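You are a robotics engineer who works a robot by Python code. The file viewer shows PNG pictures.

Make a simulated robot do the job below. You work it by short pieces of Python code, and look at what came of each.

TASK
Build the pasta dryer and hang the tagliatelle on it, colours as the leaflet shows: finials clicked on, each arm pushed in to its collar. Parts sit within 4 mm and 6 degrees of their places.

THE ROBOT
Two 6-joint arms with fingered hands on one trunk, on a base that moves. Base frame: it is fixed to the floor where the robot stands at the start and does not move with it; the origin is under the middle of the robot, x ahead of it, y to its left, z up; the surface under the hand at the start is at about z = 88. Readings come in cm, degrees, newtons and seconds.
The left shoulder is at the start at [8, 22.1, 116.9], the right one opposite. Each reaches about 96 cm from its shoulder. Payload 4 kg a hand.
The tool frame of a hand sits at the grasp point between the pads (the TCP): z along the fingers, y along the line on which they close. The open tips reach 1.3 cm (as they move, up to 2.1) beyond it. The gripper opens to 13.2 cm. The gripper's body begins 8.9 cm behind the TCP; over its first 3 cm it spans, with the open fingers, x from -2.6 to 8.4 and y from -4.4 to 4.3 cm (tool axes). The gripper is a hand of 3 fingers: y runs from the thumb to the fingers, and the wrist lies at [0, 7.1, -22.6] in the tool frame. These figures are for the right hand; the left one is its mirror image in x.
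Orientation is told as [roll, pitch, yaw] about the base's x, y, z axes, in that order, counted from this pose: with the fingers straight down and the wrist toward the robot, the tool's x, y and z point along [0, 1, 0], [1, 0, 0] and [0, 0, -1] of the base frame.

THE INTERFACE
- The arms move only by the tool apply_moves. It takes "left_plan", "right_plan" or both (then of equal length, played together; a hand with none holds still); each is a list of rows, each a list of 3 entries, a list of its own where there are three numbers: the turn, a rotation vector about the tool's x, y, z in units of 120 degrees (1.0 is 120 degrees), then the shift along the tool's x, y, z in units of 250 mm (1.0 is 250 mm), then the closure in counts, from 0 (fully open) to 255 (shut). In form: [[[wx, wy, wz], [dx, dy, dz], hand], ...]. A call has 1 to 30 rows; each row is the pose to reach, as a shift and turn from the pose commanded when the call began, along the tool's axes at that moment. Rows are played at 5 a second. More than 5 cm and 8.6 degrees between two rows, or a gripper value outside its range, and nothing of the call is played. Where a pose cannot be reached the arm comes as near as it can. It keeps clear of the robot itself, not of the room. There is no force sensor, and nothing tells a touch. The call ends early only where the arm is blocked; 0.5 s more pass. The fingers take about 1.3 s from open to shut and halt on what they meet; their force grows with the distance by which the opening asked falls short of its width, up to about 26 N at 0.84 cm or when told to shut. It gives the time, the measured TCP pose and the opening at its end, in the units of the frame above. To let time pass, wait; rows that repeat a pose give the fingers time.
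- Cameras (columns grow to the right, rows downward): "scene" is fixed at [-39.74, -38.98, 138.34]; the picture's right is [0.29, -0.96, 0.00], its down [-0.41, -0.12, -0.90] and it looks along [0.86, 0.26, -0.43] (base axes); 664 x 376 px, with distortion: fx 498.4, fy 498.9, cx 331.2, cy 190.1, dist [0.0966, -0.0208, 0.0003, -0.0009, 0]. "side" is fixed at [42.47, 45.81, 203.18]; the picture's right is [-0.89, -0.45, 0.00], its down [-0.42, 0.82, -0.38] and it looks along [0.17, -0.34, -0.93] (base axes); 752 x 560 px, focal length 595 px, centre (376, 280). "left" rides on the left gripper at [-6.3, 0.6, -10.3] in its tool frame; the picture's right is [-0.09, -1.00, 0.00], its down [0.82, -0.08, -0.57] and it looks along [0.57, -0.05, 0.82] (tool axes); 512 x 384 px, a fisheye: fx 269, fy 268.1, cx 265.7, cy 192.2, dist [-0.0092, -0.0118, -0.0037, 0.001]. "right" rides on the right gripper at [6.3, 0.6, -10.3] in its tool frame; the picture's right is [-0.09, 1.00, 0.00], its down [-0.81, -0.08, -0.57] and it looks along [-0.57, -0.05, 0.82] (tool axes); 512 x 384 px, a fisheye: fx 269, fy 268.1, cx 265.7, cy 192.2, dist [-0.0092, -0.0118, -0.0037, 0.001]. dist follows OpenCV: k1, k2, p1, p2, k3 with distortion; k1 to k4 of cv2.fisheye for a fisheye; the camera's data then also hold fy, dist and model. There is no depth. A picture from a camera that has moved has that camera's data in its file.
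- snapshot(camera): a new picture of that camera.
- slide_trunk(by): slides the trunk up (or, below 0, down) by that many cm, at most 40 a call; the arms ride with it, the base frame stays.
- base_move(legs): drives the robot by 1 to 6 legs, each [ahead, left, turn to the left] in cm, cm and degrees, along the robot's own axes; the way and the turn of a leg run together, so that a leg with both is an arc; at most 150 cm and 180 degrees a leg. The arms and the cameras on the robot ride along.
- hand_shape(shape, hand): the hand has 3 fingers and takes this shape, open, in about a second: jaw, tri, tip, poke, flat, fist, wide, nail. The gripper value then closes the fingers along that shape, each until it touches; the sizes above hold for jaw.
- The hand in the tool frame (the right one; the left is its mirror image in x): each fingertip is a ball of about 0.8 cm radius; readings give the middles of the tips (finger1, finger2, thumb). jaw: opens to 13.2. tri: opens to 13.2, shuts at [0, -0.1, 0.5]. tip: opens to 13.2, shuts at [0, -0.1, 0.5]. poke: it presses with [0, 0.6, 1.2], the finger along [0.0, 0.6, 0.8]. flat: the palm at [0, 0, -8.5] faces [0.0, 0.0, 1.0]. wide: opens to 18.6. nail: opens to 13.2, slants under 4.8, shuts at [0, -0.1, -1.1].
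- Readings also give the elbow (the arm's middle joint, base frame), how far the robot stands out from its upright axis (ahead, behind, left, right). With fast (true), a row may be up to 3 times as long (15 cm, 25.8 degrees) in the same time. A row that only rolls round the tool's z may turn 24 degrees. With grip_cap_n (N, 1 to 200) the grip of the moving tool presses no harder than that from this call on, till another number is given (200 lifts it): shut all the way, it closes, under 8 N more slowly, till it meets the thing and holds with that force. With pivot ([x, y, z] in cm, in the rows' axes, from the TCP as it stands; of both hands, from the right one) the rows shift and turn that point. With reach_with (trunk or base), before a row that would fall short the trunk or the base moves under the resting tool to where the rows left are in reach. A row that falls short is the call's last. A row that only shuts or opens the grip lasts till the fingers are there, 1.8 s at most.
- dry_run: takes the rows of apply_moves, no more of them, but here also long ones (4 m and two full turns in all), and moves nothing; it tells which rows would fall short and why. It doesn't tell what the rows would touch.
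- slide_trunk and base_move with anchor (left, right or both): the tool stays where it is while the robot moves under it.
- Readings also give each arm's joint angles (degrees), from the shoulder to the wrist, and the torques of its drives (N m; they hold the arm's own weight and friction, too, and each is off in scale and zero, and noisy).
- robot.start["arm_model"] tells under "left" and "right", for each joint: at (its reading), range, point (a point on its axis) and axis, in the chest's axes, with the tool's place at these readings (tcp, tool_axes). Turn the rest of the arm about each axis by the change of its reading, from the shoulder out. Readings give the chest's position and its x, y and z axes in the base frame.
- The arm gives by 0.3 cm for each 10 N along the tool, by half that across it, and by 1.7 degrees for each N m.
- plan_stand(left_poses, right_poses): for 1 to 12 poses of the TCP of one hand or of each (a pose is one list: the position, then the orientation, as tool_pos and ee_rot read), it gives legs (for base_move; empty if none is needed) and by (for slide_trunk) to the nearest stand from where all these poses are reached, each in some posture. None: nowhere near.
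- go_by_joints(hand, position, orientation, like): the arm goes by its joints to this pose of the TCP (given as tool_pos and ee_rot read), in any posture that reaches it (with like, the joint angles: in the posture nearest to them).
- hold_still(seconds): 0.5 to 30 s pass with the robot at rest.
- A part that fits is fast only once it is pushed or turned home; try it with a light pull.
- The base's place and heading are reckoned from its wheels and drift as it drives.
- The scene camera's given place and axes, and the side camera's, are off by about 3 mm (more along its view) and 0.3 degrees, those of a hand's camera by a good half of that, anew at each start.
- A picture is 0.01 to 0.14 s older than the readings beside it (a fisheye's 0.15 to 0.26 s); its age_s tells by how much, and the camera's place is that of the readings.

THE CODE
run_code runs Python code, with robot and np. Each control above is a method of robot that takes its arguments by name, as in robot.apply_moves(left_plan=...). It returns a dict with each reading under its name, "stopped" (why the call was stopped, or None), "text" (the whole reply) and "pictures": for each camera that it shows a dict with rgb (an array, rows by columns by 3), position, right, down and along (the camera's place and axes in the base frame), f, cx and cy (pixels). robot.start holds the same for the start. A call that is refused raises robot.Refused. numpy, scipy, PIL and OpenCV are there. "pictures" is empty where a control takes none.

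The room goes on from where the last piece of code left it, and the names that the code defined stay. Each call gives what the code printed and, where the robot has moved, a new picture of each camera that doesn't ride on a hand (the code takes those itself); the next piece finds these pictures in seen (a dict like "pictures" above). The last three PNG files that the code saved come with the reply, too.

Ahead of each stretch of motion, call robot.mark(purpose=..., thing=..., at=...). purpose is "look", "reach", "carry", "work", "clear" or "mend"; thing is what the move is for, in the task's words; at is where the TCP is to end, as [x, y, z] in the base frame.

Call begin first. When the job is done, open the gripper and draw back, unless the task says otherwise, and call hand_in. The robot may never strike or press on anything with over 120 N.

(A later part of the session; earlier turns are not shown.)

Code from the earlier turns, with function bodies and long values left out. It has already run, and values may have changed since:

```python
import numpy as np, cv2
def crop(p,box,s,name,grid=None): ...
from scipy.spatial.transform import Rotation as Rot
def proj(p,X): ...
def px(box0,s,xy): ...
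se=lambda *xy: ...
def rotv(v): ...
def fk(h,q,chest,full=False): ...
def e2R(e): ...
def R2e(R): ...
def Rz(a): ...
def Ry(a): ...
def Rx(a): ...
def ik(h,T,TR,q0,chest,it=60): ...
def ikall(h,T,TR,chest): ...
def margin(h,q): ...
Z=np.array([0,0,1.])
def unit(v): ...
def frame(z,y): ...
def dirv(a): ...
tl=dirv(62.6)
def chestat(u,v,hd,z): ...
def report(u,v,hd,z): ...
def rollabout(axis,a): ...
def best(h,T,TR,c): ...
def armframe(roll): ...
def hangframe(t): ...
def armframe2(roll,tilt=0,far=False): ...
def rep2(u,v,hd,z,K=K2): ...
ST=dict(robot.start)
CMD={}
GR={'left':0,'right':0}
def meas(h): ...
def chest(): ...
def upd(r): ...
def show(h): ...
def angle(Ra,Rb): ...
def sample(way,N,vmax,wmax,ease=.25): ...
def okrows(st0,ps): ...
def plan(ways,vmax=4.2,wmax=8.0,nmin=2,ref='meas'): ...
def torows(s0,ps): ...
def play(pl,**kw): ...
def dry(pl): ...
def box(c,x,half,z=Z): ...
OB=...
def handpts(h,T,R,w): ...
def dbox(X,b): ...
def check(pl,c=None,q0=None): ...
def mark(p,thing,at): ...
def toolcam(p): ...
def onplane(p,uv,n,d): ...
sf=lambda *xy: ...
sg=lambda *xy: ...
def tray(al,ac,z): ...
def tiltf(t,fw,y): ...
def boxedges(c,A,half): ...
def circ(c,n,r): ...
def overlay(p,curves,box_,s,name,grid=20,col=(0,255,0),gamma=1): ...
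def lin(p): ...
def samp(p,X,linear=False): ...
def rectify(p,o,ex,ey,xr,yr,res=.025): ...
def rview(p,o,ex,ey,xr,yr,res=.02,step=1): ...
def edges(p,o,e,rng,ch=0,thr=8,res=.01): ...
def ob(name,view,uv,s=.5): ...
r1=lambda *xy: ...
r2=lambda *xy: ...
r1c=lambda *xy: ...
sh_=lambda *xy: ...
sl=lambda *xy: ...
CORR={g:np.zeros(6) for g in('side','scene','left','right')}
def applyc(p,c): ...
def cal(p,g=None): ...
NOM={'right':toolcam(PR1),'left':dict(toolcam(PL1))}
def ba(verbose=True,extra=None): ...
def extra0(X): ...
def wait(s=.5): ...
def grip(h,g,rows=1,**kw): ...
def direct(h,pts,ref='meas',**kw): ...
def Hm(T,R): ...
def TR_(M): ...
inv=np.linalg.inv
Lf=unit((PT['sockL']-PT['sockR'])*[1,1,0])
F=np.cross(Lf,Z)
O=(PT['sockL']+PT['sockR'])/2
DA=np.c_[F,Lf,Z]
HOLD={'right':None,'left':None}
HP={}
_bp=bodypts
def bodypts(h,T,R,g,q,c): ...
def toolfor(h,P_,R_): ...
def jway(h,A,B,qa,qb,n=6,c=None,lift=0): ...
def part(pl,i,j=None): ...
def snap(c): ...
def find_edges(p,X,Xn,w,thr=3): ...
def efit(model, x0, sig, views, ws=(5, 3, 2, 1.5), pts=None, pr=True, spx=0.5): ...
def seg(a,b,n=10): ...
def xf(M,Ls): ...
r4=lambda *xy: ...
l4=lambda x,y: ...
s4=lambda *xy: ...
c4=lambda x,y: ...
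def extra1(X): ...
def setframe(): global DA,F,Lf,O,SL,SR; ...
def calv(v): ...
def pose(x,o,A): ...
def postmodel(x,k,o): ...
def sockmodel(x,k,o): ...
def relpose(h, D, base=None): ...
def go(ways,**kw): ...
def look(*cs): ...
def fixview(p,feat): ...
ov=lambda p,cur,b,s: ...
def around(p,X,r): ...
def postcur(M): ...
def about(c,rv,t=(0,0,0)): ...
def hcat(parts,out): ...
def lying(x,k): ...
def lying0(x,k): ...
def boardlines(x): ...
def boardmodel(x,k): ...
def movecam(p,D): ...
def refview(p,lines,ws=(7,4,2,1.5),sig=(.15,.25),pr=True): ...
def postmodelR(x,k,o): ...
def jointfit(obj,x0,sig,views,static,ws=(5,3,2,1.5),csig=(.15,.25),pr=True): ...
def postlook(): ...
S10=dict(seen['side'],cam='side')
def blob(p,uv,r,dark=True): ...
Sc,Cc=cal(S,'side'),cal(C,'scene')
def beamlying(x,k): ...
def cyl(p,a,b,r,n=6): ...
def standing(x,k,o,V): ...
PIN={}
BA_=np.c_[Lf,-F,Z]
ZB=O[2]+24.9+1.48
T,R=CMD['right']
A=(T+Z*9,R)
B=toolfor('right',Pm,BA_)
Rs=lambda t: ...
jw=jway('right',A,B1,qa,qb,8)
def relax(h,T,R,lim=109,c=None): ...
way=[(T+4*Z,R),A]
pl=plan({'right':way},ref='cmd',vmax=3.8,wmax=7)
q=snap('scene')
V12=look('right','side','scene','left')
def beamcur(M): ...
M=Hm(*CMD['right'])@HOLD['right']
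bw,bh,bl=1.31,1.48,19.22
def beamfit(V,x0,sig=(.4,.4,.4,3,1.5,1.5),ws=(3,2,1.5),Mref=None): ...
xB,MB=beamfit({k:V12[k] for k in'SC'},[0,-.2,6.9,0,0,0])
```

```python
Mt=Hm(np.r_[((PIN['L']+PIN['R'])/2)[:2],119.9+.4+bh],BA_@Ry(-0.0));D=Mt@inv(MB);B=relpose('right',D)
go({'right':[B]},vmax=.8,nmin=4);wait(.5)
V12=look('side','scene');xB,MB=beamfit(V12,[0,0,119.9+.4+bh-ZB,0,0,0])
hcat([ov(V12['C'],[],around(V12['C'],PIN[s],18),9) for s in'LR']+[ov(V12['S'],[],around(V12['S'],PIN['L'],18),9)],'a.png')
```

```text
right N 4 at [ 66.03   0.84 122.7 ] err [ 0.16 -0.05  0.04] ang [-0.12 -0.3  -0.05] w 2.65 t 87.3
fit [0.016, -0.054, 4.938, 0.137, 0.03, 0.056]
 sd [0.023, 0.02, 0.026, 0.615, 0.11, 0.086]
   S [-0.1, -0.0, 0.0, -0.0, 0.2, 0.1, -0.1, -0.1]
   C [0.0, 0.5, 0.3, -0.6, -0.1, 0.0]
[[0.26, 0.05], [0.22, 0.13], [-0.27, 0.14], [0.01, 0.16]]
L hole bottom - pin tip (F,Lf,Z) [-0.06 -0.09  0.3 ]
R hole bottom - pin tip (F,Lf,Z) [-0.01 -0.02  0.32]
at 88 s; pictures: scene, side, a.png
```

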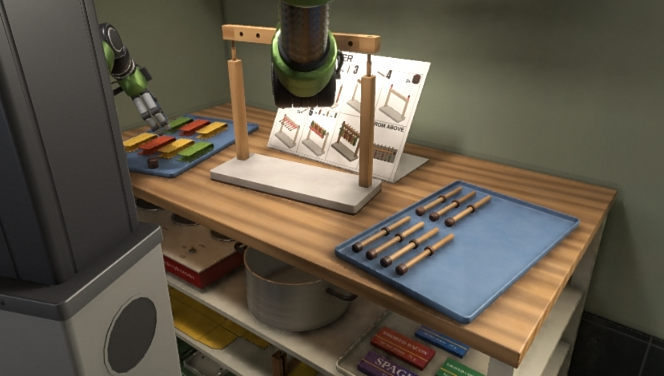

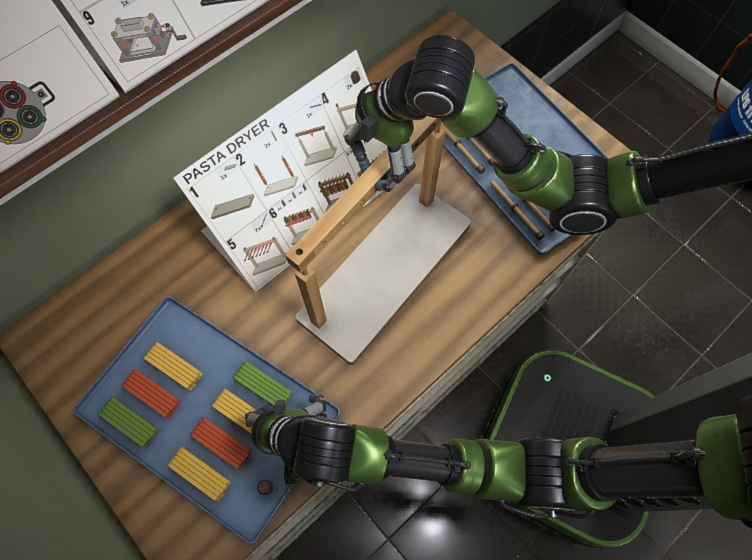

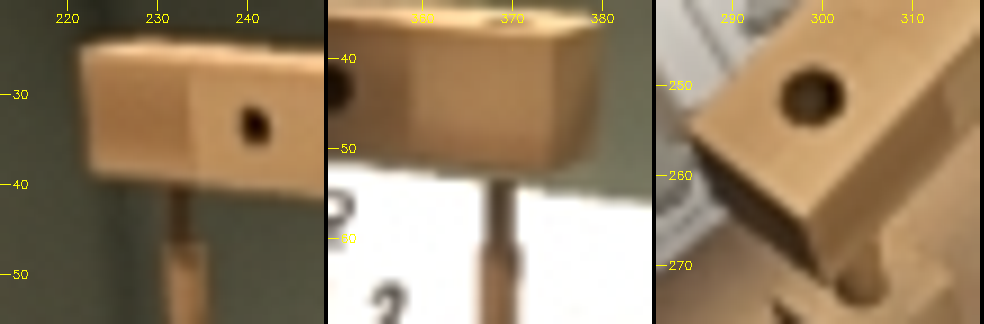

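```python
B=relpose('right',Hm(.03*F+.05*Lf,np.eye(3)));mark('work','beam',B[0]-4.95*Z)
def lower(h,B,depths,d=-Z,lim=.3):
    e0=(meas(h)[0]-CMD[h][0])@d
    for ds in depths:
        direct(h,[(B[0]+x*d,B[1]) for x in ds],ref='cmd');e=-((meas(h)[0]-CMD[h][0])@d-e0);print('   lag',round(e,2),ST[h+'_joint torques'])
        if e>lim: return False
    return True
print(ST['right_joint torques'])
ok=lower('right',B,[(.3,.7,1.1,1.5,1.9,2.3,2.6),(3.1,3.7,4.3,4.8,5.1,5.3)])
V12=look('side','scene')
hcat([ov(V12['C'],[],around(V12['C'],PIN[s]-2*Z,24),7) for s in'LR']+[ov(V12['S'],[],around(V12['S'],PIN['L']-2*Z,24),7)],'a.png')
```

```text
[-0.9, 23.22, -0.26, 5.26, -0.17, 0.59, 0.03]
right N 7 at [ 66.09   0.85 120.17] err [ 0.18 -0.08  0.11] ang [-0.12 -0.3  -0.05] w 2.65 t 89.6
   lag 0.09 [-0.84, 22.16, -0.16, 5.4, -0.15, 0.69, 0.08]
right N 6 at [ 66.02   0.8  117.76] err [ 0.11 -0.13  0.4 ] ang [ 0.04 -0.54  0.05] w 2.72 t 91.0
   lag 0.38 [-0.37, 19.11, -0.52, 3.25, -0.04, 0.18, -0.06]
at 91 s; pictures: scene, side, a.png
```

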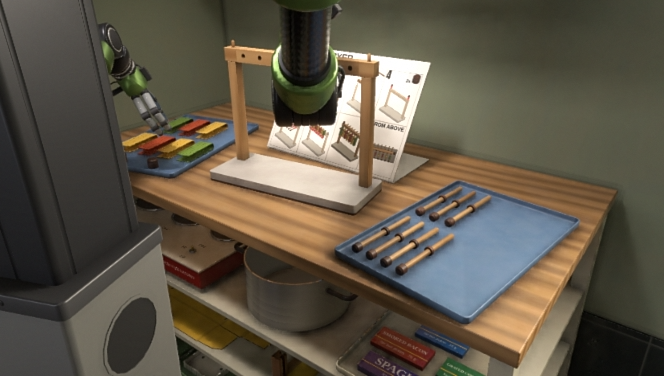

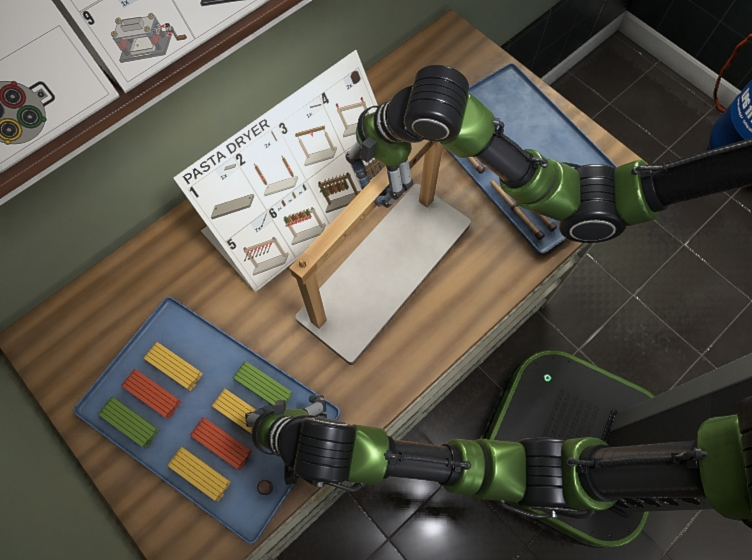

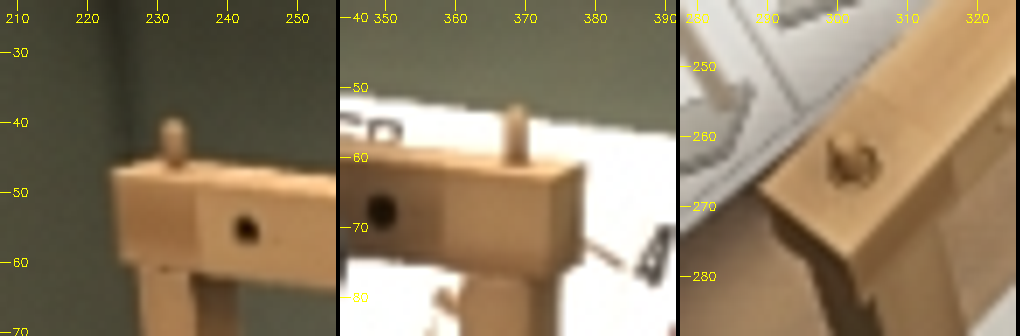

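```python
SN,CN=V12['S'],V12['C'];L4c=calv('L4')
hcat([(crop,L4c,(245,0,315,45),8),(crop,Sc,(250,425,315,500),7),(crop,Cc,(140,150,165,175),12)],'a.png')
Sx=cal(S10,'side')
hcat([(crop,SN,(420,90,600,260),4),(crop,CN,(335,175,505,290),4)],'b.png')
def finfit(x,k,V):
    c=np.array([x[0],x[1],0]);r=x[3];p=V[k]
    E=cyl(p,c+(88.4+.5)*Z,c+(x[2]-.5)*Z,r,5)
    v=unit((c-p['position'])*[1,1,0]);n=np.cross(Z,v);t=np.radians(np.linspace(-55,55,9))
    E.append(c+(x[2]-.1)*Z+(r-.12)*(np.outer(np.cos(t),v)+np.outer(np.sin(t),n)))
    E.append(c+(88.4+.1)*Z+(r-.12)*(-np.outer(np.cos(t),v)+np.outer(np.sin(t),n)))
    return E
V={'S':Sc,'C':Cc};x=efit(lambda x,k:finfit(x,k,V),[62.1,40,90.6,1.35],[.3,.3,.3,.2],V,ws=(2,1.5));FIN=[x]
V={'S':Sc};x=efit(lambda x,k:finfit(x,k,V),[63.1,49.9,x[2],x[3]],[.3,.3,.02,.1],V,ws=(2,1.5));FIN.append(x)
```

```text
fit [61.981, 39.972, 90.68, 1.333]
 sd [0.036, 0.026, 0.068, 0.021]
   S [-0.1, 0.3, -0.3, 0.4]
   C [-0.4, 0.3, 0.1, 0.5]
fit [62.962, 49.944, 90.682, 1.352]
 sd [0.038, 0.029, 0.02, 0.022]
   S [-0.3, 0.3, -0.3, 0.3]
at 91 s; pictures: a.png, b.png
```

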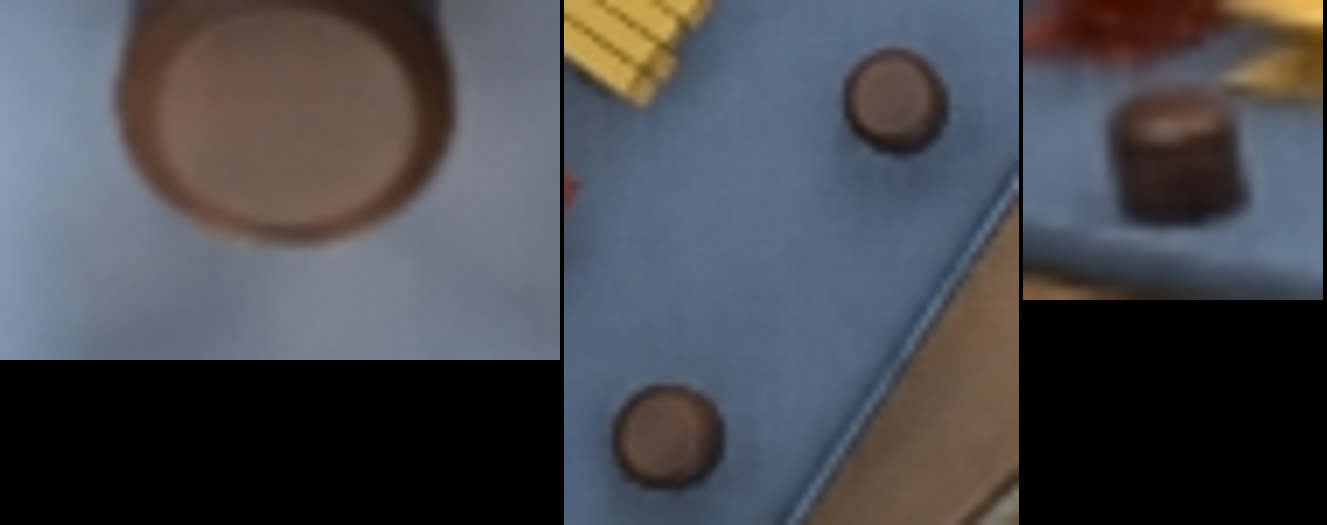

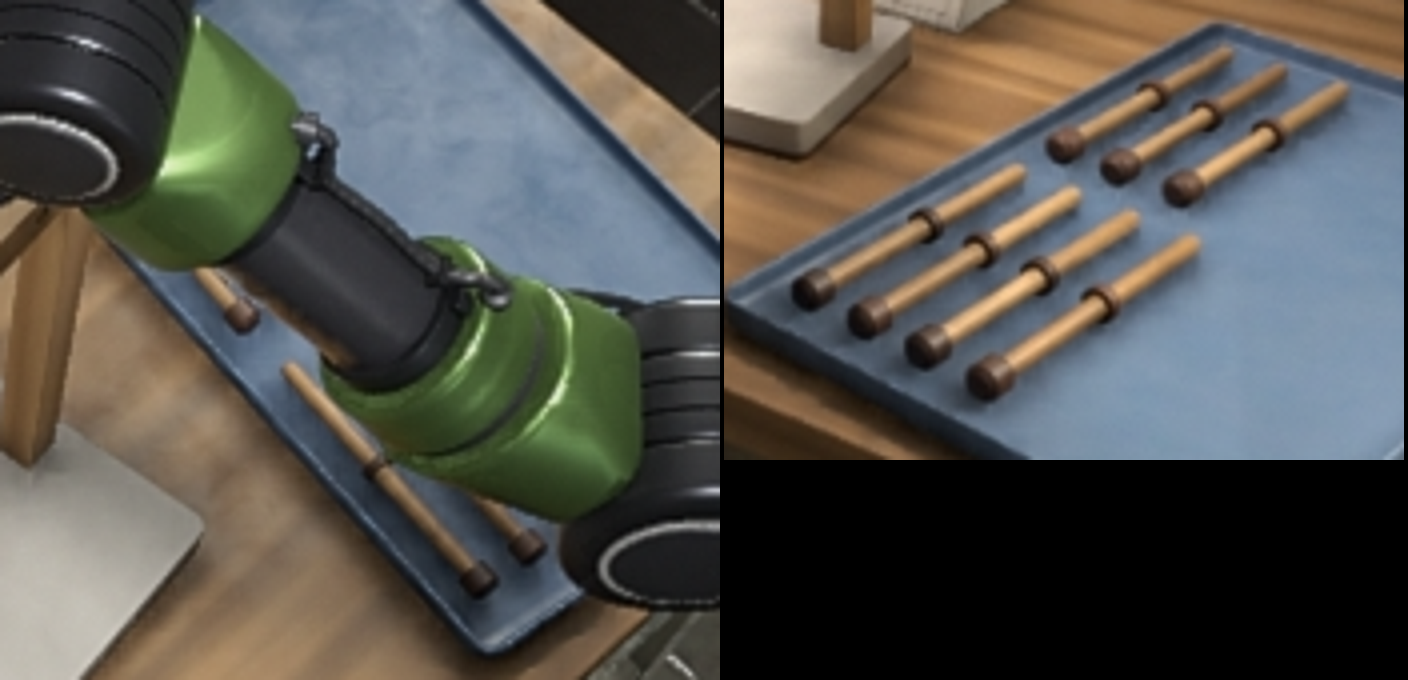

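```python
HOLD['right']=None
OB['beam']=box(np.r_[O[:2],ZB],F,(1.31,19.2,1.48))
Rf=frame(-Z,-tl)
for nm,al,ac in(('4',48.5,-11.3),('1',48.5,-1),('7',68.8,-8),('5',68.6,-1)):
    for z in(89.75,93,97): q=best('right',tray(al,ac,z),Rf,chest());print(nm,z,q.round(0),round(margin('right',q)))
for r in(35,45):
  for s in(13.7,-13.7):
    for dd in(4.2,13.5): q=best('right',np.r_[O[:2],ZB]+s*Lf-dd*F,rollabout(F,r)@frame(-Z,-Lf),chest());print(r,s,dd,q.round(0),round(margin('right',q)))
for a in(-100,-130,-150,-170):
    print(a,[(lambda q:(q[4:].round(0).tolist(),round(margin('left',q))))(best('left',T_,frame(-Z,dirv(a)),chest())) for T_ in(np.array([62,40,90]),np.array([63,50,90]),PIN['L']+6*Z,PIN['R']+6*Z)])
```

```text
4 89.75 [  32.  -10.    0.  115.   41. -104.   96.] 11
4 93 [  32.   -9.    0.  119.   42. -108.  100.] 7
4 97 [  32.   -7.    0.  124.   44. -114.  105.] 1
1 89.75 [ 13.  -9.   0. 114.  39. -93. 110.] 22
1 93 [ 13.  -8.   0. 118.  39. -97. 114.] 18
1 97 [  13.   -6.    0.  123.   40. -102.  118.] 13
7 89.75 [ 26.  21.   0.  77.  40. -96.  96.] 19
7 93 [  27.   22.    0.   82.   41. -100.   99.] 15
7 97 [  27.   23.    0.   87.   42. -104.  103.] 11
5 89.75 [ 19.  22.   0.  76.  39. -90. 102.] 25
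5 93 [ 19.  22.   0.  81.  40. -95. 105.] 20
5 97 [ 19.  23.   0.  86.  40. -99. 109.] 16
35 13.7 4.2 [-20.  36.   0.  86.  59. -73. 131.] 41
35 13.7 13.5 [-26.  25.   0. 104.  53. -73. 140.] 32
35 -13.7 4.2 [  9.  24.   0. 105.  77. -98. 129.] 17
35 -13.7 13.5 [  9.  13.   0. 124.  77. -99. 136.] 16
45 13.7 4.2 [-18.  32.   0.  87.  70. -67. 124.] 48
45 13.7 13.5 [-23.  21.   0. 104.  64. -65. 133.] 39
45 -13.7 4.2 [ 12.  22.   0. 103.  86. -93. 125.] 22
45 -13.7 13.5 [ 12.   9.   0. 121.  86. -93. 130.] 22
-100 [([-37.0, -81.0, -111.0], 34), ([-35.0, -72.0, -116.0], 43), ([-49.0, -122.0, -121.0], -7), ([-45.0, -128.0, -84.0], -13)]
-130 [([-24.0, -67.0, -141.0], 31), ([-19.0, -59.0, -149.0], 23), ([-36.0, -111.0, -143.0], 4), ([-46.0, -116.0, -112.0], -1)]
-150 [([-10.0, -61.0, -165.0], 7), ([-3.0, -56.0, -176.0], -4), ([-24.0, -106.0, -157.0], 9), ([-40.0, -108.0, -129.0], 7)]
-170 [([7.0, -60.0, 169.0], 3), ([14.0, -58.0, 158.0], 14), ([-10.0, -104.0, -171.0], 1), ([-30.0, -102.0, -145.0], 13)]
at 91 s; pictures: none, as the robot has not moved
```

```python
def occl(p,X,h,T,R,q=None,g=220):
    c=chest();q=best(h,T,R,c) if q is None else q
    hold=HOLD[h];HOLD[h]=None;Y,r=_bp(h,T,R,g,q,c);HOLD[h]=hold;r=np.where(r>3,r*.8,r)
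    d=unit(X-p['position']);v=Y-p['position'];t=v@d;m=t<np.linalg.norm(X-p['position'])
    dist=np.linalg.norm(v-np.outer(t,d),axis=1)-r;dist[~m]=99
    return round(float(dist.min()),1),int(dist.argmin())
for nm,al,ac in(('4',48.5,-11.3),('7',68.8,-8),('5',68.6,-1)): print(nm,[occl(Cc,PIN[s],'right',tray(al,ac,94.5),Rf) for s in'LR'])
for s,a in(('L',-148),('R',-165)): print(s,[occl(p,PIN[s],'left',PIN[s]+2.3*Z,frame(-Z,dirv(a))) for p in(Cc,Sc)])
for s in 13.7-4.58*np.arange(7):
    X=np.r_[O[:2],ZB]+s*Lf-1.3*F;R_=rollabout(F,40)@frame(-Z,-Lf);print(round(s,1),[occl(p,X-dd*F,'right',X-10.8*F,R_) for p in(Cc,Sc) for dd in(0,4)])
```

```text
4 [(1.9, 44), (1.7, 44)]
7 [(8.1, 44), (-1.5, 44)]
5 [(7.6, 44), (-1.8, 45)]
L [(1.1, 0), (0.5, 23)]
R [(1.1, 0), (0.7, 29)]
13.7 [(0.2, 6), (-0.2, 7), (5.4, 27), (4.6, 5)]
9.1 [(-0.1, 6), (-0.3, 7), (5.8, 27), (4.7, 5)]
4.5 [(-0.4, 6), (-0.4, 3), (6.2, 27), (4.8, 5)]
-0.0 [(-0.6, 44), (-0.5, 3), (6.5, 27), (4.9, 5)]
-4.6 [(-1.4, 44), (-0.6, 44), (6.8, 27), (5.0, 5)]
-9.2 [(-1.5, 44), (-1.5, 45), (7.1, 27), (5.1, 5)]
-13.8 [(-1.4, 45), (-2.0, 45), (7.4, 27), (5.1, 5)]
at 91 s; pictures: none, as the robot has not moved
```

```python
B=CMD['right'];mark('clear','beam',B[0]+5*Z)
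direct('right',[(B[0]+.2*Z,B[1],230),(B[0]+.35*Z,B[1],195),(B[0]+.35*Z,B[1],175),(B[0]+.35*Z,B[1],175)],ref='cmd')
T,R=CMD['right'];A=(T+4*Z,R);A2=(T+6*Z-6*F-2*Lf,R);qa=ik('right',*A2,ST['right_joint angles'],chest())[0]
B2=(tray(48.5,-11.3,94.2),Rf);B1=(B2[0]+3*Z,relax('right',B2[0]+3*Z,Rf));qb=best('right',*B1,chest());print(qa,qb)
jw=jway('right',A2,B1,qa,qb,9);way=[(T+2*Z,R),A,A2]
for i,(T_,R_) in enumerate(jw):
    t=(i+1)/9;T2=T_+np.sin(np.pi*t)*(-5*F+2*Z);way.append((T2,relax('right',T2,R_),175+(222-175)*t))
way.append(B2+(222,))
RfL=frame(-Z,dirv(-110));TF=np.array([FIN[0][0],FIN[0][1],94.])
pl=plan({'right':way,'left':[(TF,RfL,172)]},ref='cmd');check(pl);dry(pl)
print([T_.round(0).tolist() for T_,_,_ in pl['right'][::4]])
```

```text
right N 4 at [ 66.     0.76 117.78] err [ 0.09 -0.17  0.07] ang [ 0.11 -0.15 -0.05] w 4.14 t 93.2
[ -23.17   40.46    0.    108.18  -13.68 -110.15 -150.34] [  33.12   -9.88    0.    127.07   44.56 -109.02  104.35]
right N 49 margin 4 maxdq 9 min|q6| 96 qend [  32.   -8.    0.  121.   43. -110.  102.] {'table': (4.9, 49, 0), 'trayparts': (1.7, 49, 0), 'postR': (-1.1, 24, 1), 'beam': (-0.5, 26, 0)}
left N 49 margin 11 maxdq 1 min|q6| 69 qend [  12.   24.    0.   80.  -33.  -81. -124.] {'table': (4.7, 48, 2)}
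 arm-arm 26.0 4
right hand would fall short: row 16, 17, 18, 19, 20, 21, 22, 23, 24, 25, 26 (row 16: joint 6 at its end (1 is at the shoulder); short by 2.1 cm and 171.0 degrees; another posture of the arm reaches the last pose; with reach_with the robot looks for a place from which the rows are in reach)
left fingertips at the last pose, as now bent (base frame): [[59.6, 36.6, 93.3], [61.8, 35.8, 93.3], [63.5, 43.8, 93.5]]
right fingertips at the last pose, as now bent (base frame): [[37.7, -35.4, 93.6], [35.6, -34.3, 93.6], [39.2, -29.8, 93.8]]
[[66.0, 1.0, 118.0], [60.0, 0.0, 124.0], [59.0, -0.0, 122.0], [59.0, -2.0, 121.0], [60.0, -5.0, 120.0], [60.0, -9.0, 119.0], [60.0, -15.0, 117.0], [59.0, -21.0, 114.0], [56.0, -27.0, 111.0], [52.0, -31.0, 106.0], [47.0, -34.0, 102.0], [41.0, -33.0, 99.0], [38.0, -32.0, 95.0]]
at 93 s; pictures: scene, side
```

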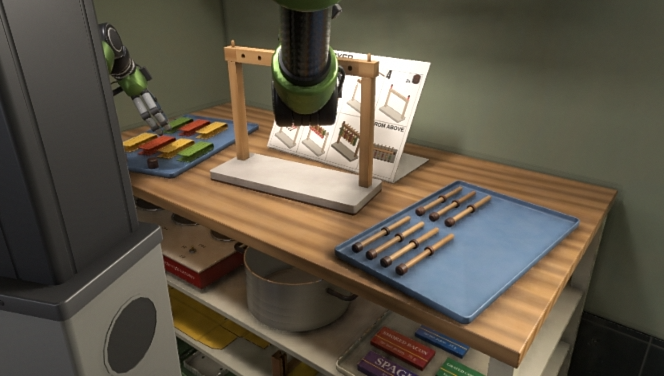

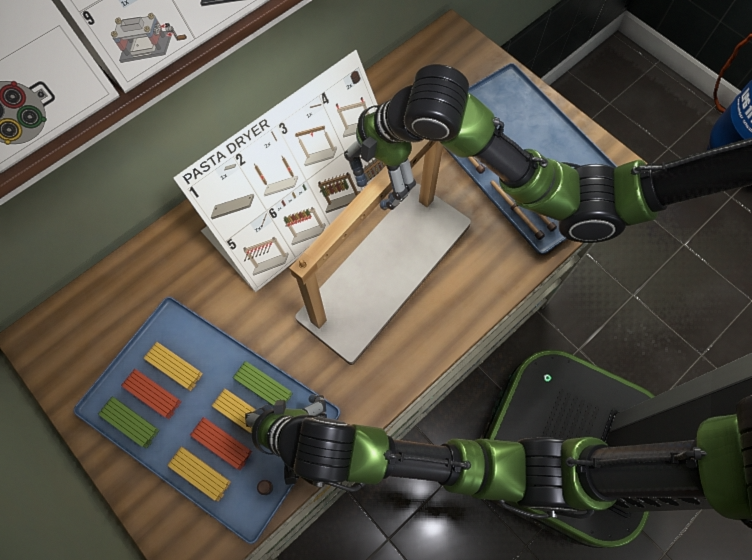

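```python
def play(pl,quiet=False,**kw):
    N=len(next(iter(pl.values())))-1;i=0
    while i<N:
        n=int(np.ceil((N-i)/np.ceil((N-i)/30)));j=min(N,i+n)
        for k in range(i+1,j+1):
            if any(angle(pl[h][i][1],pl[h][k][1])>168 for h in pl): j=k-1;break
        a={h+'_plan':torows(pl[h][i],pl[h][i+1:j+1]) for h in pl}
        r=upd(robot.apply_moves(**a,**kw))
        for h in pl: CMD[h]=pl[h][j][:2];GR[h]=int(round(pl[h][j][2]))
        if r['stopped']: print(r['text']);raise RuntimeError('stopped')
        i=j
    if not quiet:
      for h in pl:
        T,R=meas(h); print(h,'N',N,'at',T,'err',T-CMD[h][0],'ang',(np.degrees(Rot.from_matrix(R@CMD[h][1].T).as_rotvec())),'w',ST[h+'_width'],'t',ST['clock'])
    return r
A2=(T+7*Z-5*F-2*Lf,R);qa=ik('right',*A2,ST['right_joint angles'],chest())[0]
jw=jway('right',A2,B1,qa,qb,9);way=[(T+2*Z,R),A,A2]
for i,(T_,R_) in enumerate(jw):
    t=(i+1)/9;T2=T_+np.sin(np.pi*t)*(-11*F+3*Z-3*Lf);way.append((T2,relax('right',T2,R_),175+(222-175)*t))
way.append(B2+(222,))
pl=plan({'right':way,'left':[(TF,RfL,172)]},ref='cmd');check(pl)
print([T_.round(0).tolist() for T_,_,_ in pl['right'][::4]])
```

```text
right N 49 margin 4 maxdq 8 min|q6| 96 qend [  32.   -8.    0.  121.   43. -110.  102.] {'table': (4.9, 49, 0), 'trayparts': (1.7, 49, 0), 'postR': (4.5, 24, 1), 'beam': (0.7, 1, 0)}
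left N 49 margin 11 maxdq 1 min|q6| 69 qend [  12.   24.    0.   80.  -33.  -81. -124.] {'table': (4.7, 48, 2)}
 arm-arm 26.3 4
[[66.0, 1.0, 118.0], [61.0, 0.0, 125.0], [58.0, -1.0, 123.0], [56.0, -3.0, 122.0], [55.0, -6.0, 122.0], [55.0, -11.0, 121.0], [54.0, -17.0, 119.0], [53.0, -23.0, 116.0], [51.0, -29.0, 112.0], [48.0, -33.0, 107.0], [44.0, -34.0, 103.0], [40.0, -34.0, 100.0], [38.0, -32.0, 95.0]]
at 93 s; pictures: none, as the robot has not moved
```

```python
mark('reach','finial',(TF[0],TF[1],90.1));play(pl);show('left');show('right')
PL13=snap('left');PR13=snap('right');S13=snap('side');C13=snap('scene')
T,R=meas('left')
overlay(cal(PL13),[circ(np.array([x[0],x[1],90.68]),Z,1.05) for x in FIN]+[circ(np.array([x[0],x[1],88.4]),Z,1.33) for x in FIN]+[circ(T+R@t,T+R@t-PL13['position'],.8) for t in PL13['tips']],(0,0,512,384),2.5,'a.png')
crop(PR13,(0,0,512,384),2.5,'b.png',20)
```

```text
right N 49 at [ 37.88 -32.44  94.25] err [ 0.02 -0.09  0.05] ang [-0.09 -0.18  0.1 ] w 1.8 t 104.8
left N 49 at [61.96 40.04 93.97] err [-0.02  0.07 -0.03] ang [-0.07 -0.19  0.1 ] w 4.31 t 104.8
left t 104.8 pos [61.96, 40.04, 93.97] rot [0.2, 0.0, -109.9] w 4.31 q [12.4, 23.5, 0.0, 80.6, -33.1, -81.4, -123.8] 
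   tips [[-1.15, 2.96, 0.57], [1.23, 2.98, 0.43], [0.01, -3.08, 0.38]] tq [-0.24, 16.92, 0.98, 7.81, -0.47, 0.43, 0.01]
right t 104.8 pos [37.88, -32.44, 94.25] rot [0.2, 0.0, -117.3] w 1.8 q [32.2, -8.6, 0.0, 121.0, 43.0, -109.9, 101.4] 
   tips [[1.16, 1.75, 0.51], [-1.14, 1.66, 0.57], [-0.02, -1.72, 0.35]] tq [-0.98, 6.83, -0.58, 6.05, 0.37, -0.01, -0.02]
at 105 s; pictures: scene, side, a.png, b.png
```

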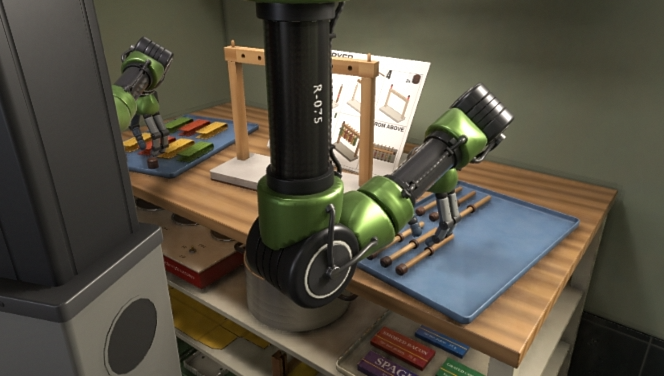

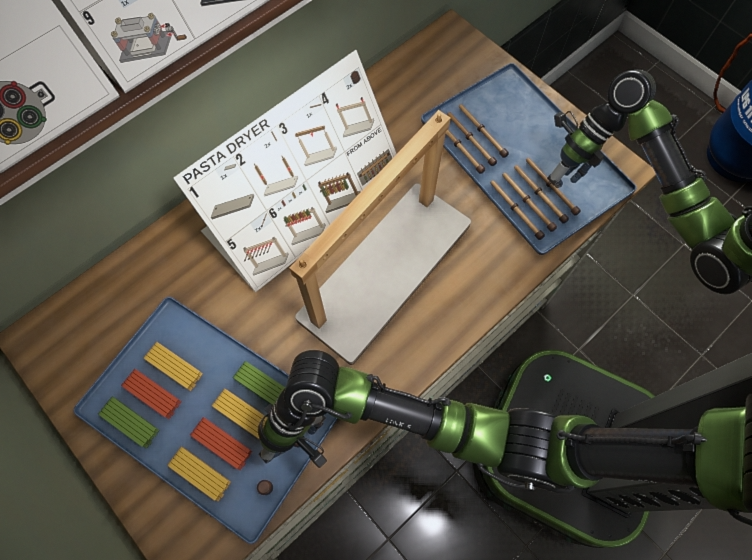

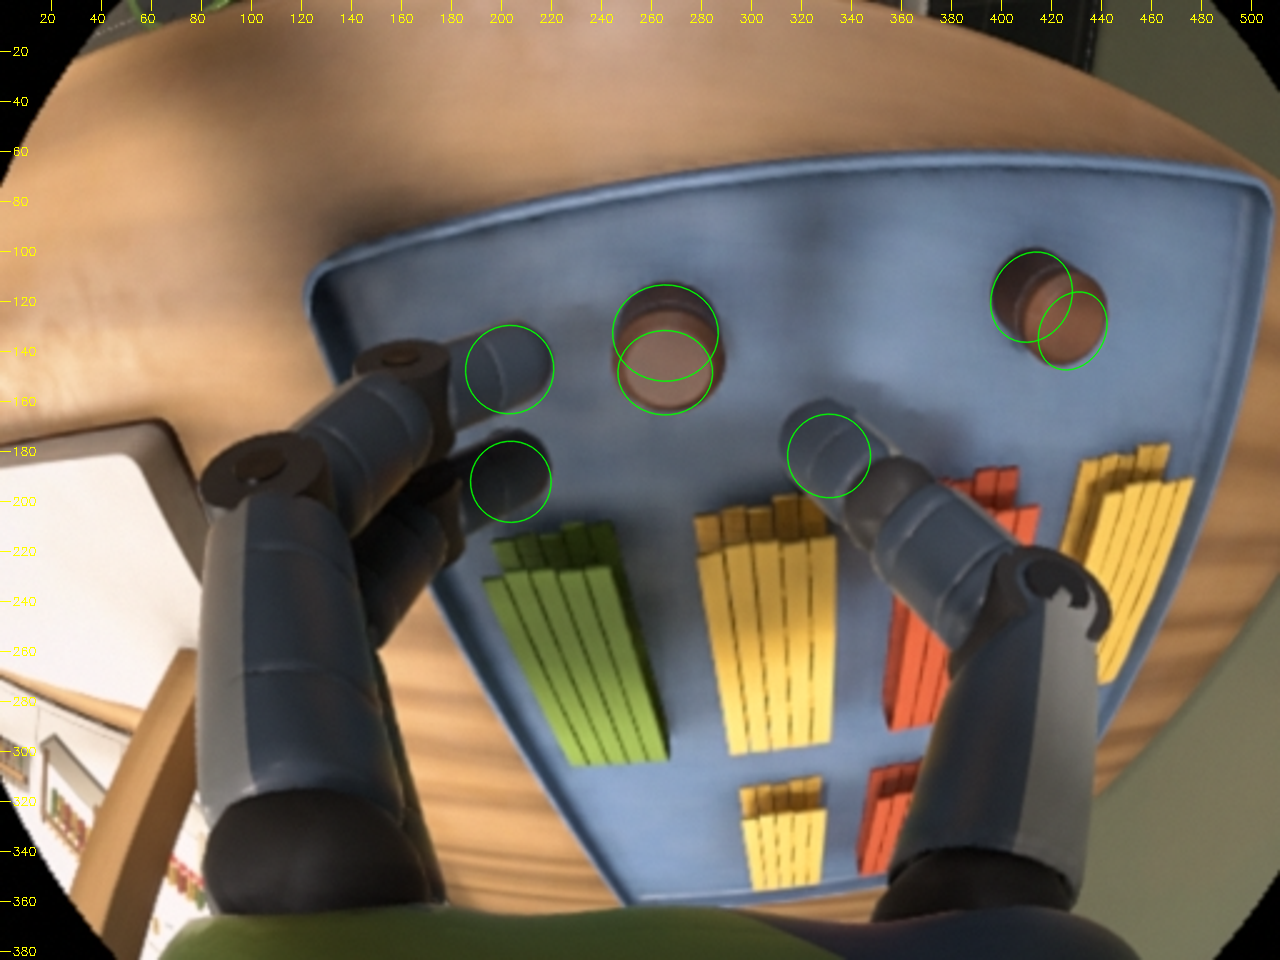

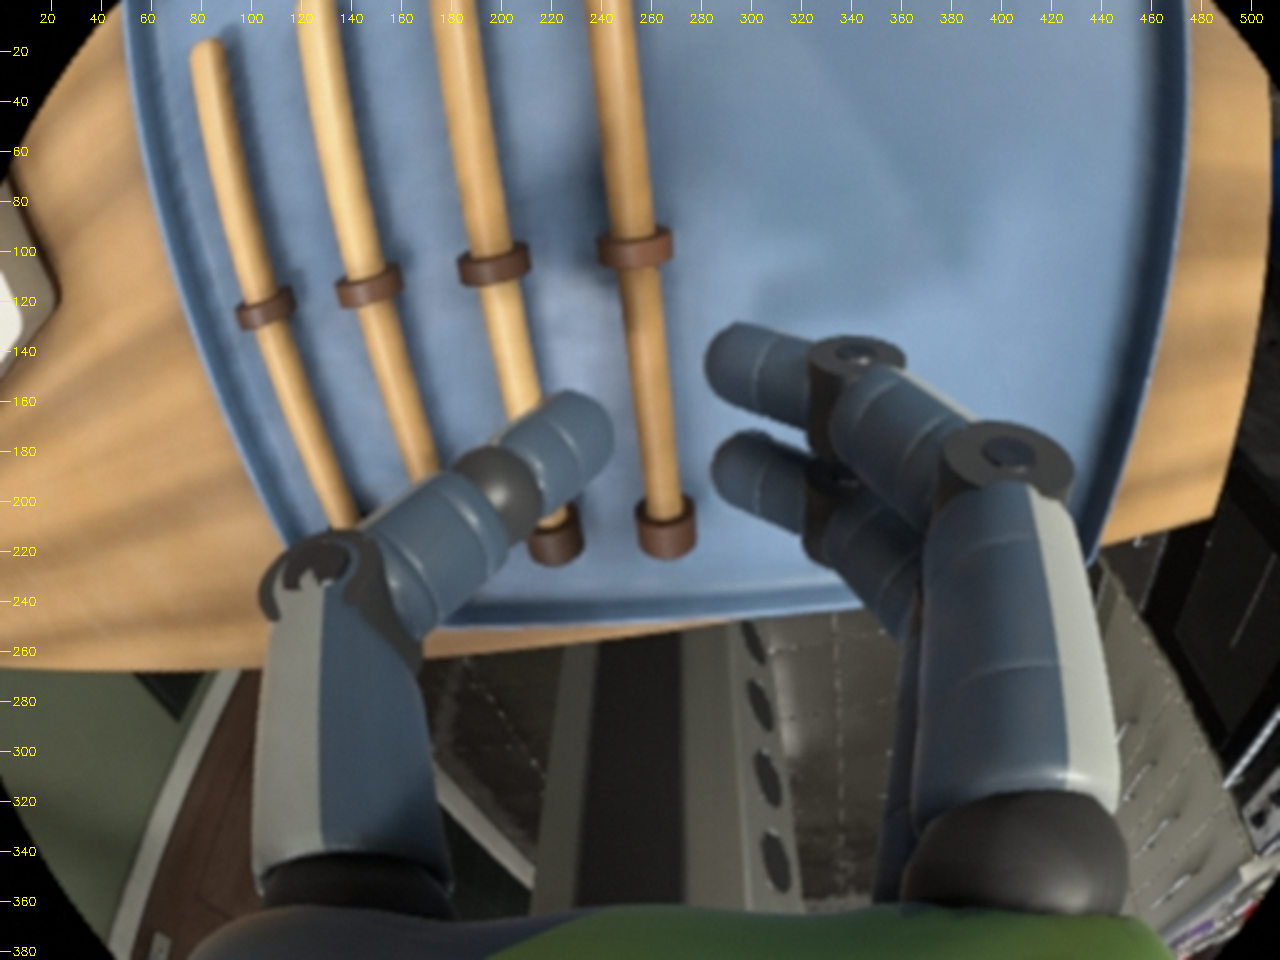

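```python
def pickfin(x):
    Tg=np.array([x[0],x[1],90.1])-.15*RfL[:,1]+.08*RfL[:,0];T0=CMD['left'][0]
    direct('left',[(T0+(Tg-T0)*.3,RfL),(T0+(Tg-T0)*.65,),(Tg+.4*Z,),(Tg,),(Tg,None,215),(Tg,None,255),(Tg,),(Tg,)],ref='cmd');show('left')
    HOLD['left']=inv(Hm(*CMD['left']))@Hm([x[0],x[1],88.4],np.eye(3));HP['left']=(np.array([[0,0,1.15]]),1.4)
pickfin(FIN[0])
PL14=snap('left');crop(PL14,(150,90,400,270),4,'a.png',10)
def finpath(pin,yaw,h0=2.0):
    T,R=CMD['left'];Rt=frame(-Z,dirv(yaw));B=(np.r_[pin[:2],119.9+h0]-Rt@HOLD['left'][:3,3],Rt)
    A=(T+6*Z,R);B1=(B[0]+2.5*Z+2*Lf,relax('left',B[0]+2.5*Z+2*Lf,Rt));qa=best('left',*A,chest());qb=best('left',*B1,chest())
    way=[(T+3*Z,R),A]
    for i,(T_,R_) in enumerate(jway('left',A,B1,qa,qb,6)):
        t=(i+1)/6;T2=T_+np.sin(np.pi*t)*(9*Z);way.append((T2,relax('left',T2,R_)))
    return way+[B]
way=finpath(PIN['L'],-148);pl=plan({'left':way},ref='cmd');check(pl);dry(pl)
```

```text
left N 8 at [62.27 40.11 90.04] err [ 0.16  0.02 -0.06] ang [-0.13 -0.06  0.3 ] w 2.03 t 107.7
left t 107.7 pos [62.27, 40.11, 90.04] rot [0.1, -0.1, -109.7] w 2.03 q [12.4, 23.4, 0.0, 74.2, -33.9, -76.1, -120.1] 
   tips [[-1.18, 1.58, 0.45], [1.22, 1.72, 0.42], [0.03, -1.36, 0.27]] tq [-0.71, 16.8, 0.58, 7.53, -0.51, 0.46, -0.06]
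left N 14 margin 9 maxdq 5 min|q6| 76 qend [  -7.   49.    0.   90.  -25. -104. -154.] {'table': (0.2, 0, 47), 'postL': (1.7, 14, 47), 'beam': (3.4, 14, 47)}
 arm-arm 32.5 14
every row is in reach
left fingertips at the last pose, as now bent (base frame): [[67.8, 18.4, 123.2], [69.0, 16.3, 123.2], [71.0, 19.0, 123.4]]
at 108 s; pictures: scene, side, a.png
```

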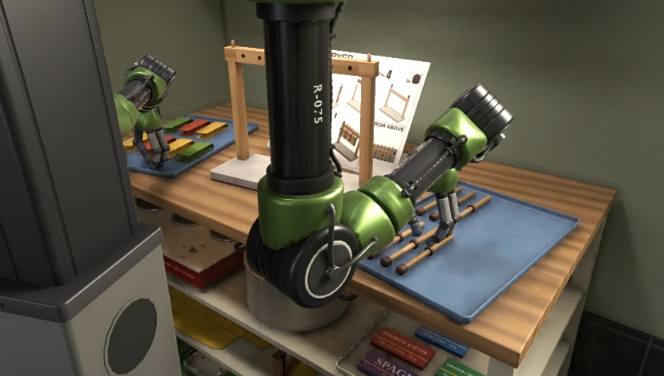

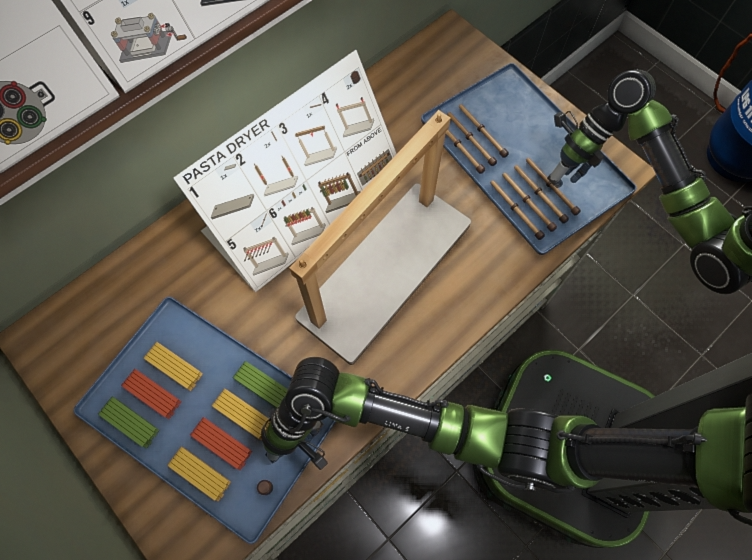

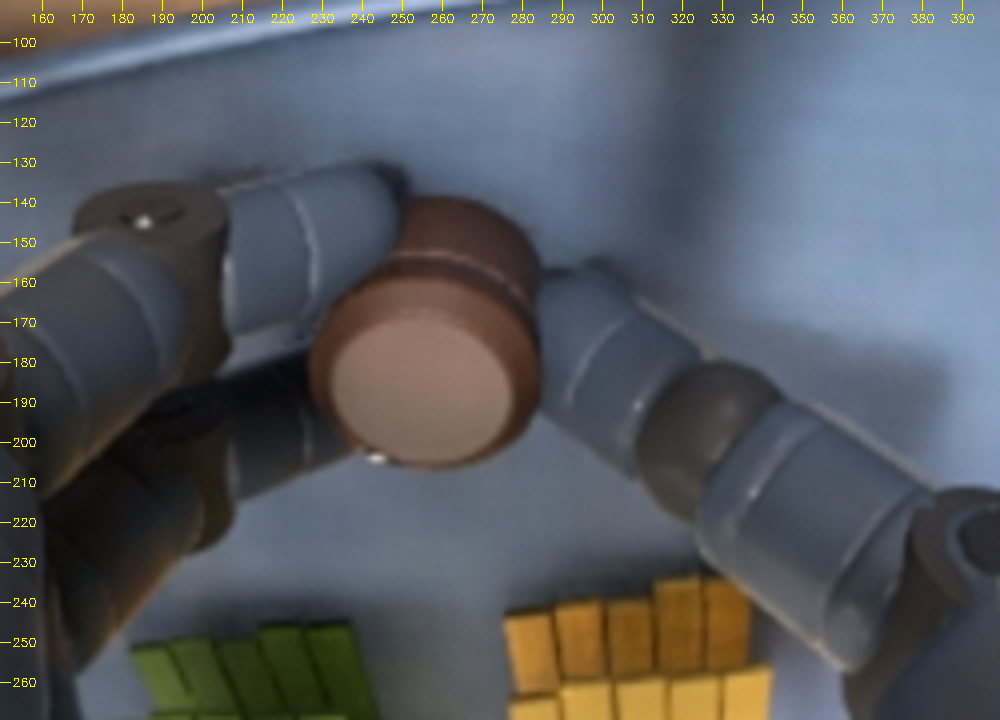

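```python
tcL=dict(PL14);tcL.update({k:applyc(NOM['left'],CORR['left'])[k] for k in('position','right','down','along')})
print(onplane(tcL,px((150,90),4,(421,389)),Z,-.58),HOLD['left'][:3,3])
HOLD['left'][:3,3]=[.1,.42,1.7]
way=finpath(PIN['L'],-148,3.0);pl=plan({'left':way},ref='cmd',vmax=3.6);check(pl)
mark('carry','finial',way[-1][0]);play(pl);wait(.5);show('left')
V14=look('left','side','scene')
def fincur(M): return [circ(M[:3,3]+z*Z,Z,r) for z,r in((0,1.33),(2.28,1.05))]
M=Hm(*CMD['left'])@HOLD['left'];pinc=lambda s:[circ(np.r_[PIN[s][:2],119.6],Z,.4),circ(np.r_[PIN[s][:2],118.25],Z,.55)]
overlay(V14['L'],fincur(M)+pinc('L')+beamcur(Hm(np.r_[O[:2],ZB],BA_)),(130,50,400,300),4,'a.png',10)
hcat([ov(V14[k],fincur(M)+pinc('L'),around(V14[k],PIN['L']+2*Z,32),10) for k in'SC'],'b.png')
```

```text
[ 0.17  0.25 -0.58] [-0.08  0.15  1.7 ]
left N 17 margin 9 maxdq 4 min|q6| 76 qend [  -7.   50.    0.   90.  -25. -105. -155.] {'table': (0.1, 0, 47), 'postL': (2.7, 17, 47), 'beam': (4.4, 17, 47)}
 arm-arm 32.6 17
left N 17 at [ 69.81  18.53 124.71] err [-0.07 -0.05  0.11] ang [ 0.05 -0.08  0.3 ] w 1.94 t 112.3
left t 112.8 pos [69.81, 18.56, 124.7] rot [0.0, 0.1, -147.7] w 1.94 q [-7.4, 49.7, 0.0, 90.4, -25.2, -105.4, -154.6] 
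   tips [[-1.18, 1.45, 0.37], [1.2, 1.58, 0.41], [0.03, -1.36, 0.27]] tq [-0.21, 21.77, 0.4, 6.22, -0.31, 0.61, -0.08]
at 113 s; pictures: scene, side, a.png, b.png
```

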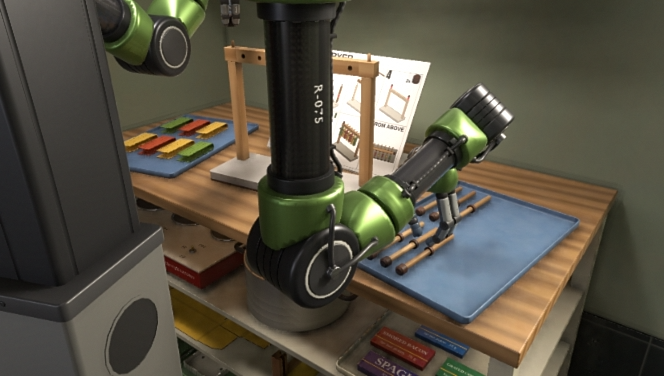

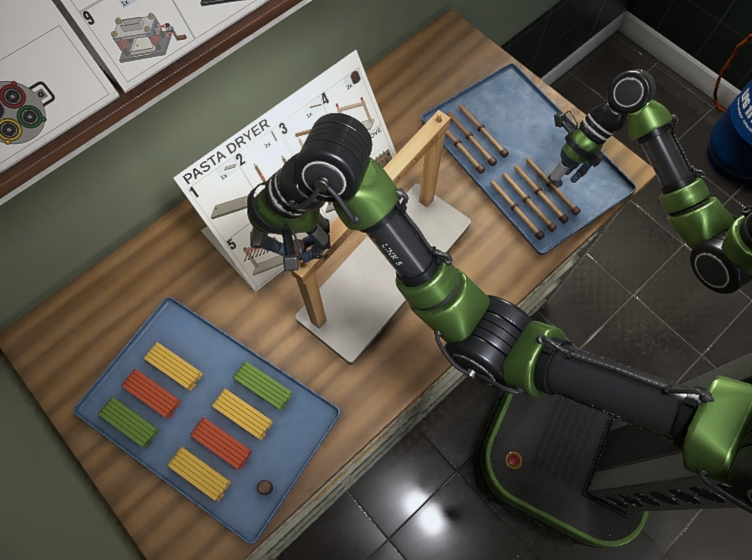

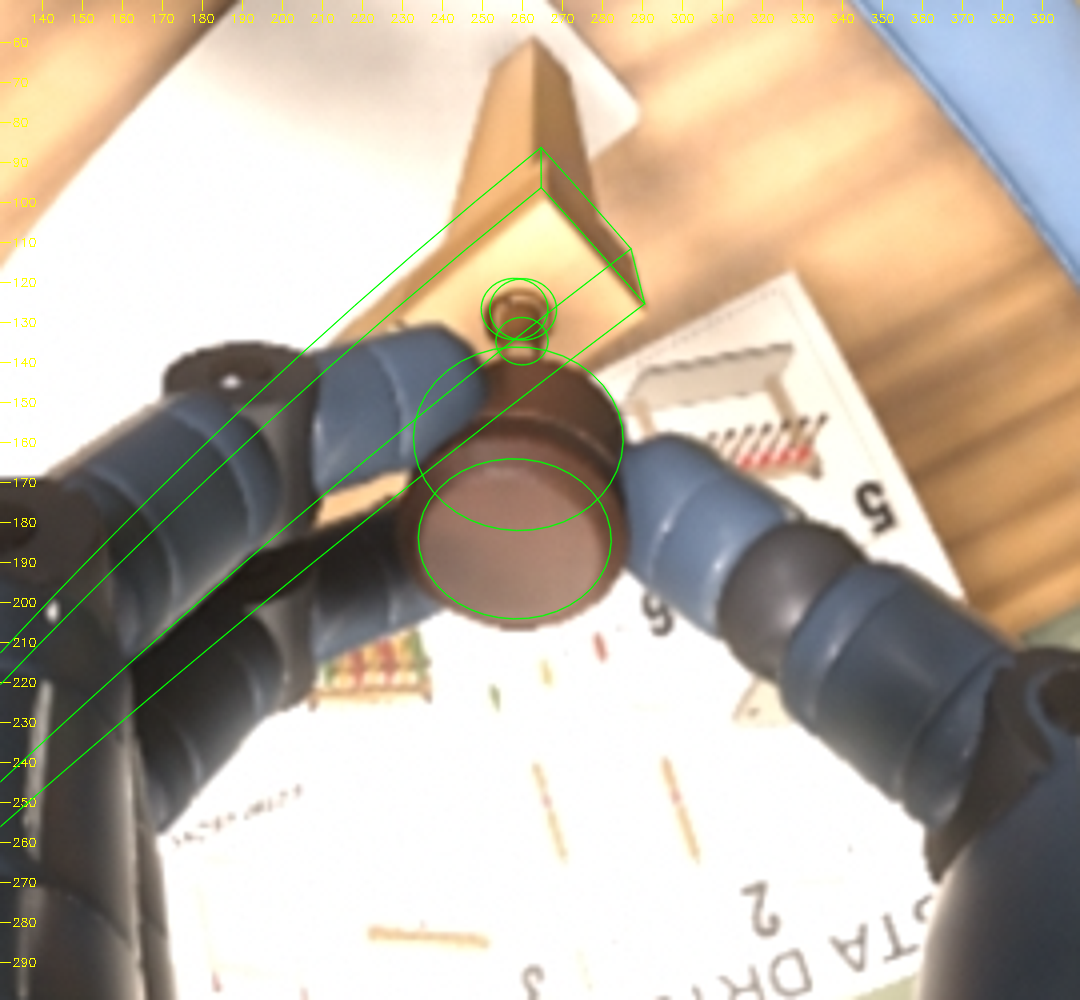

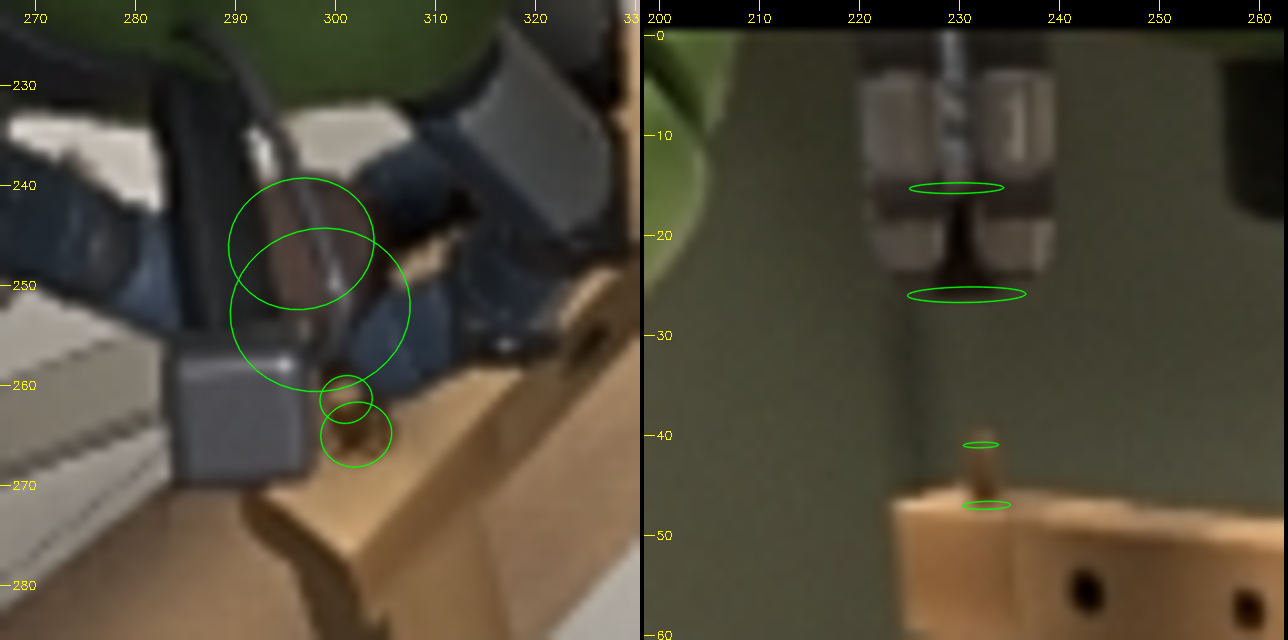

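```python
B=(CMD['left'][0]+.1*CMD['left'][1][:,0],CMD['left'][1]);BF=B
mark('work','finial',B[0]-4.8*Z);print(ST['left_joint torques'])
ok=lower('left',B,[(.7,1.6,2.4,2.9,3.3,3.7,4.0)])
def finlook(s):
    V=look('left','scene');hcat([(crop,V['L'],(190,90,330,230),4.5),ov(V['C'],[],around(V['C'],PIN[s],26),12)],'a.png');return V
V=finlook('L')
```

```text
[-0.21, 21.77, 0.4, 6.22, -0.31, 0.61, -0.08]
left N 7 at [ 70.03  18.63 120.56] err [ 0.1   0.13 -0.04] ang [-0.03 -0.14  0.3 ] w 1.94 t 114.8
   lag -0.14 [0.22, 20.51, 0.67, 6.23, -0.23, 0.77, -0.15]
at 115 s; pictures: scene, side, a.png
```

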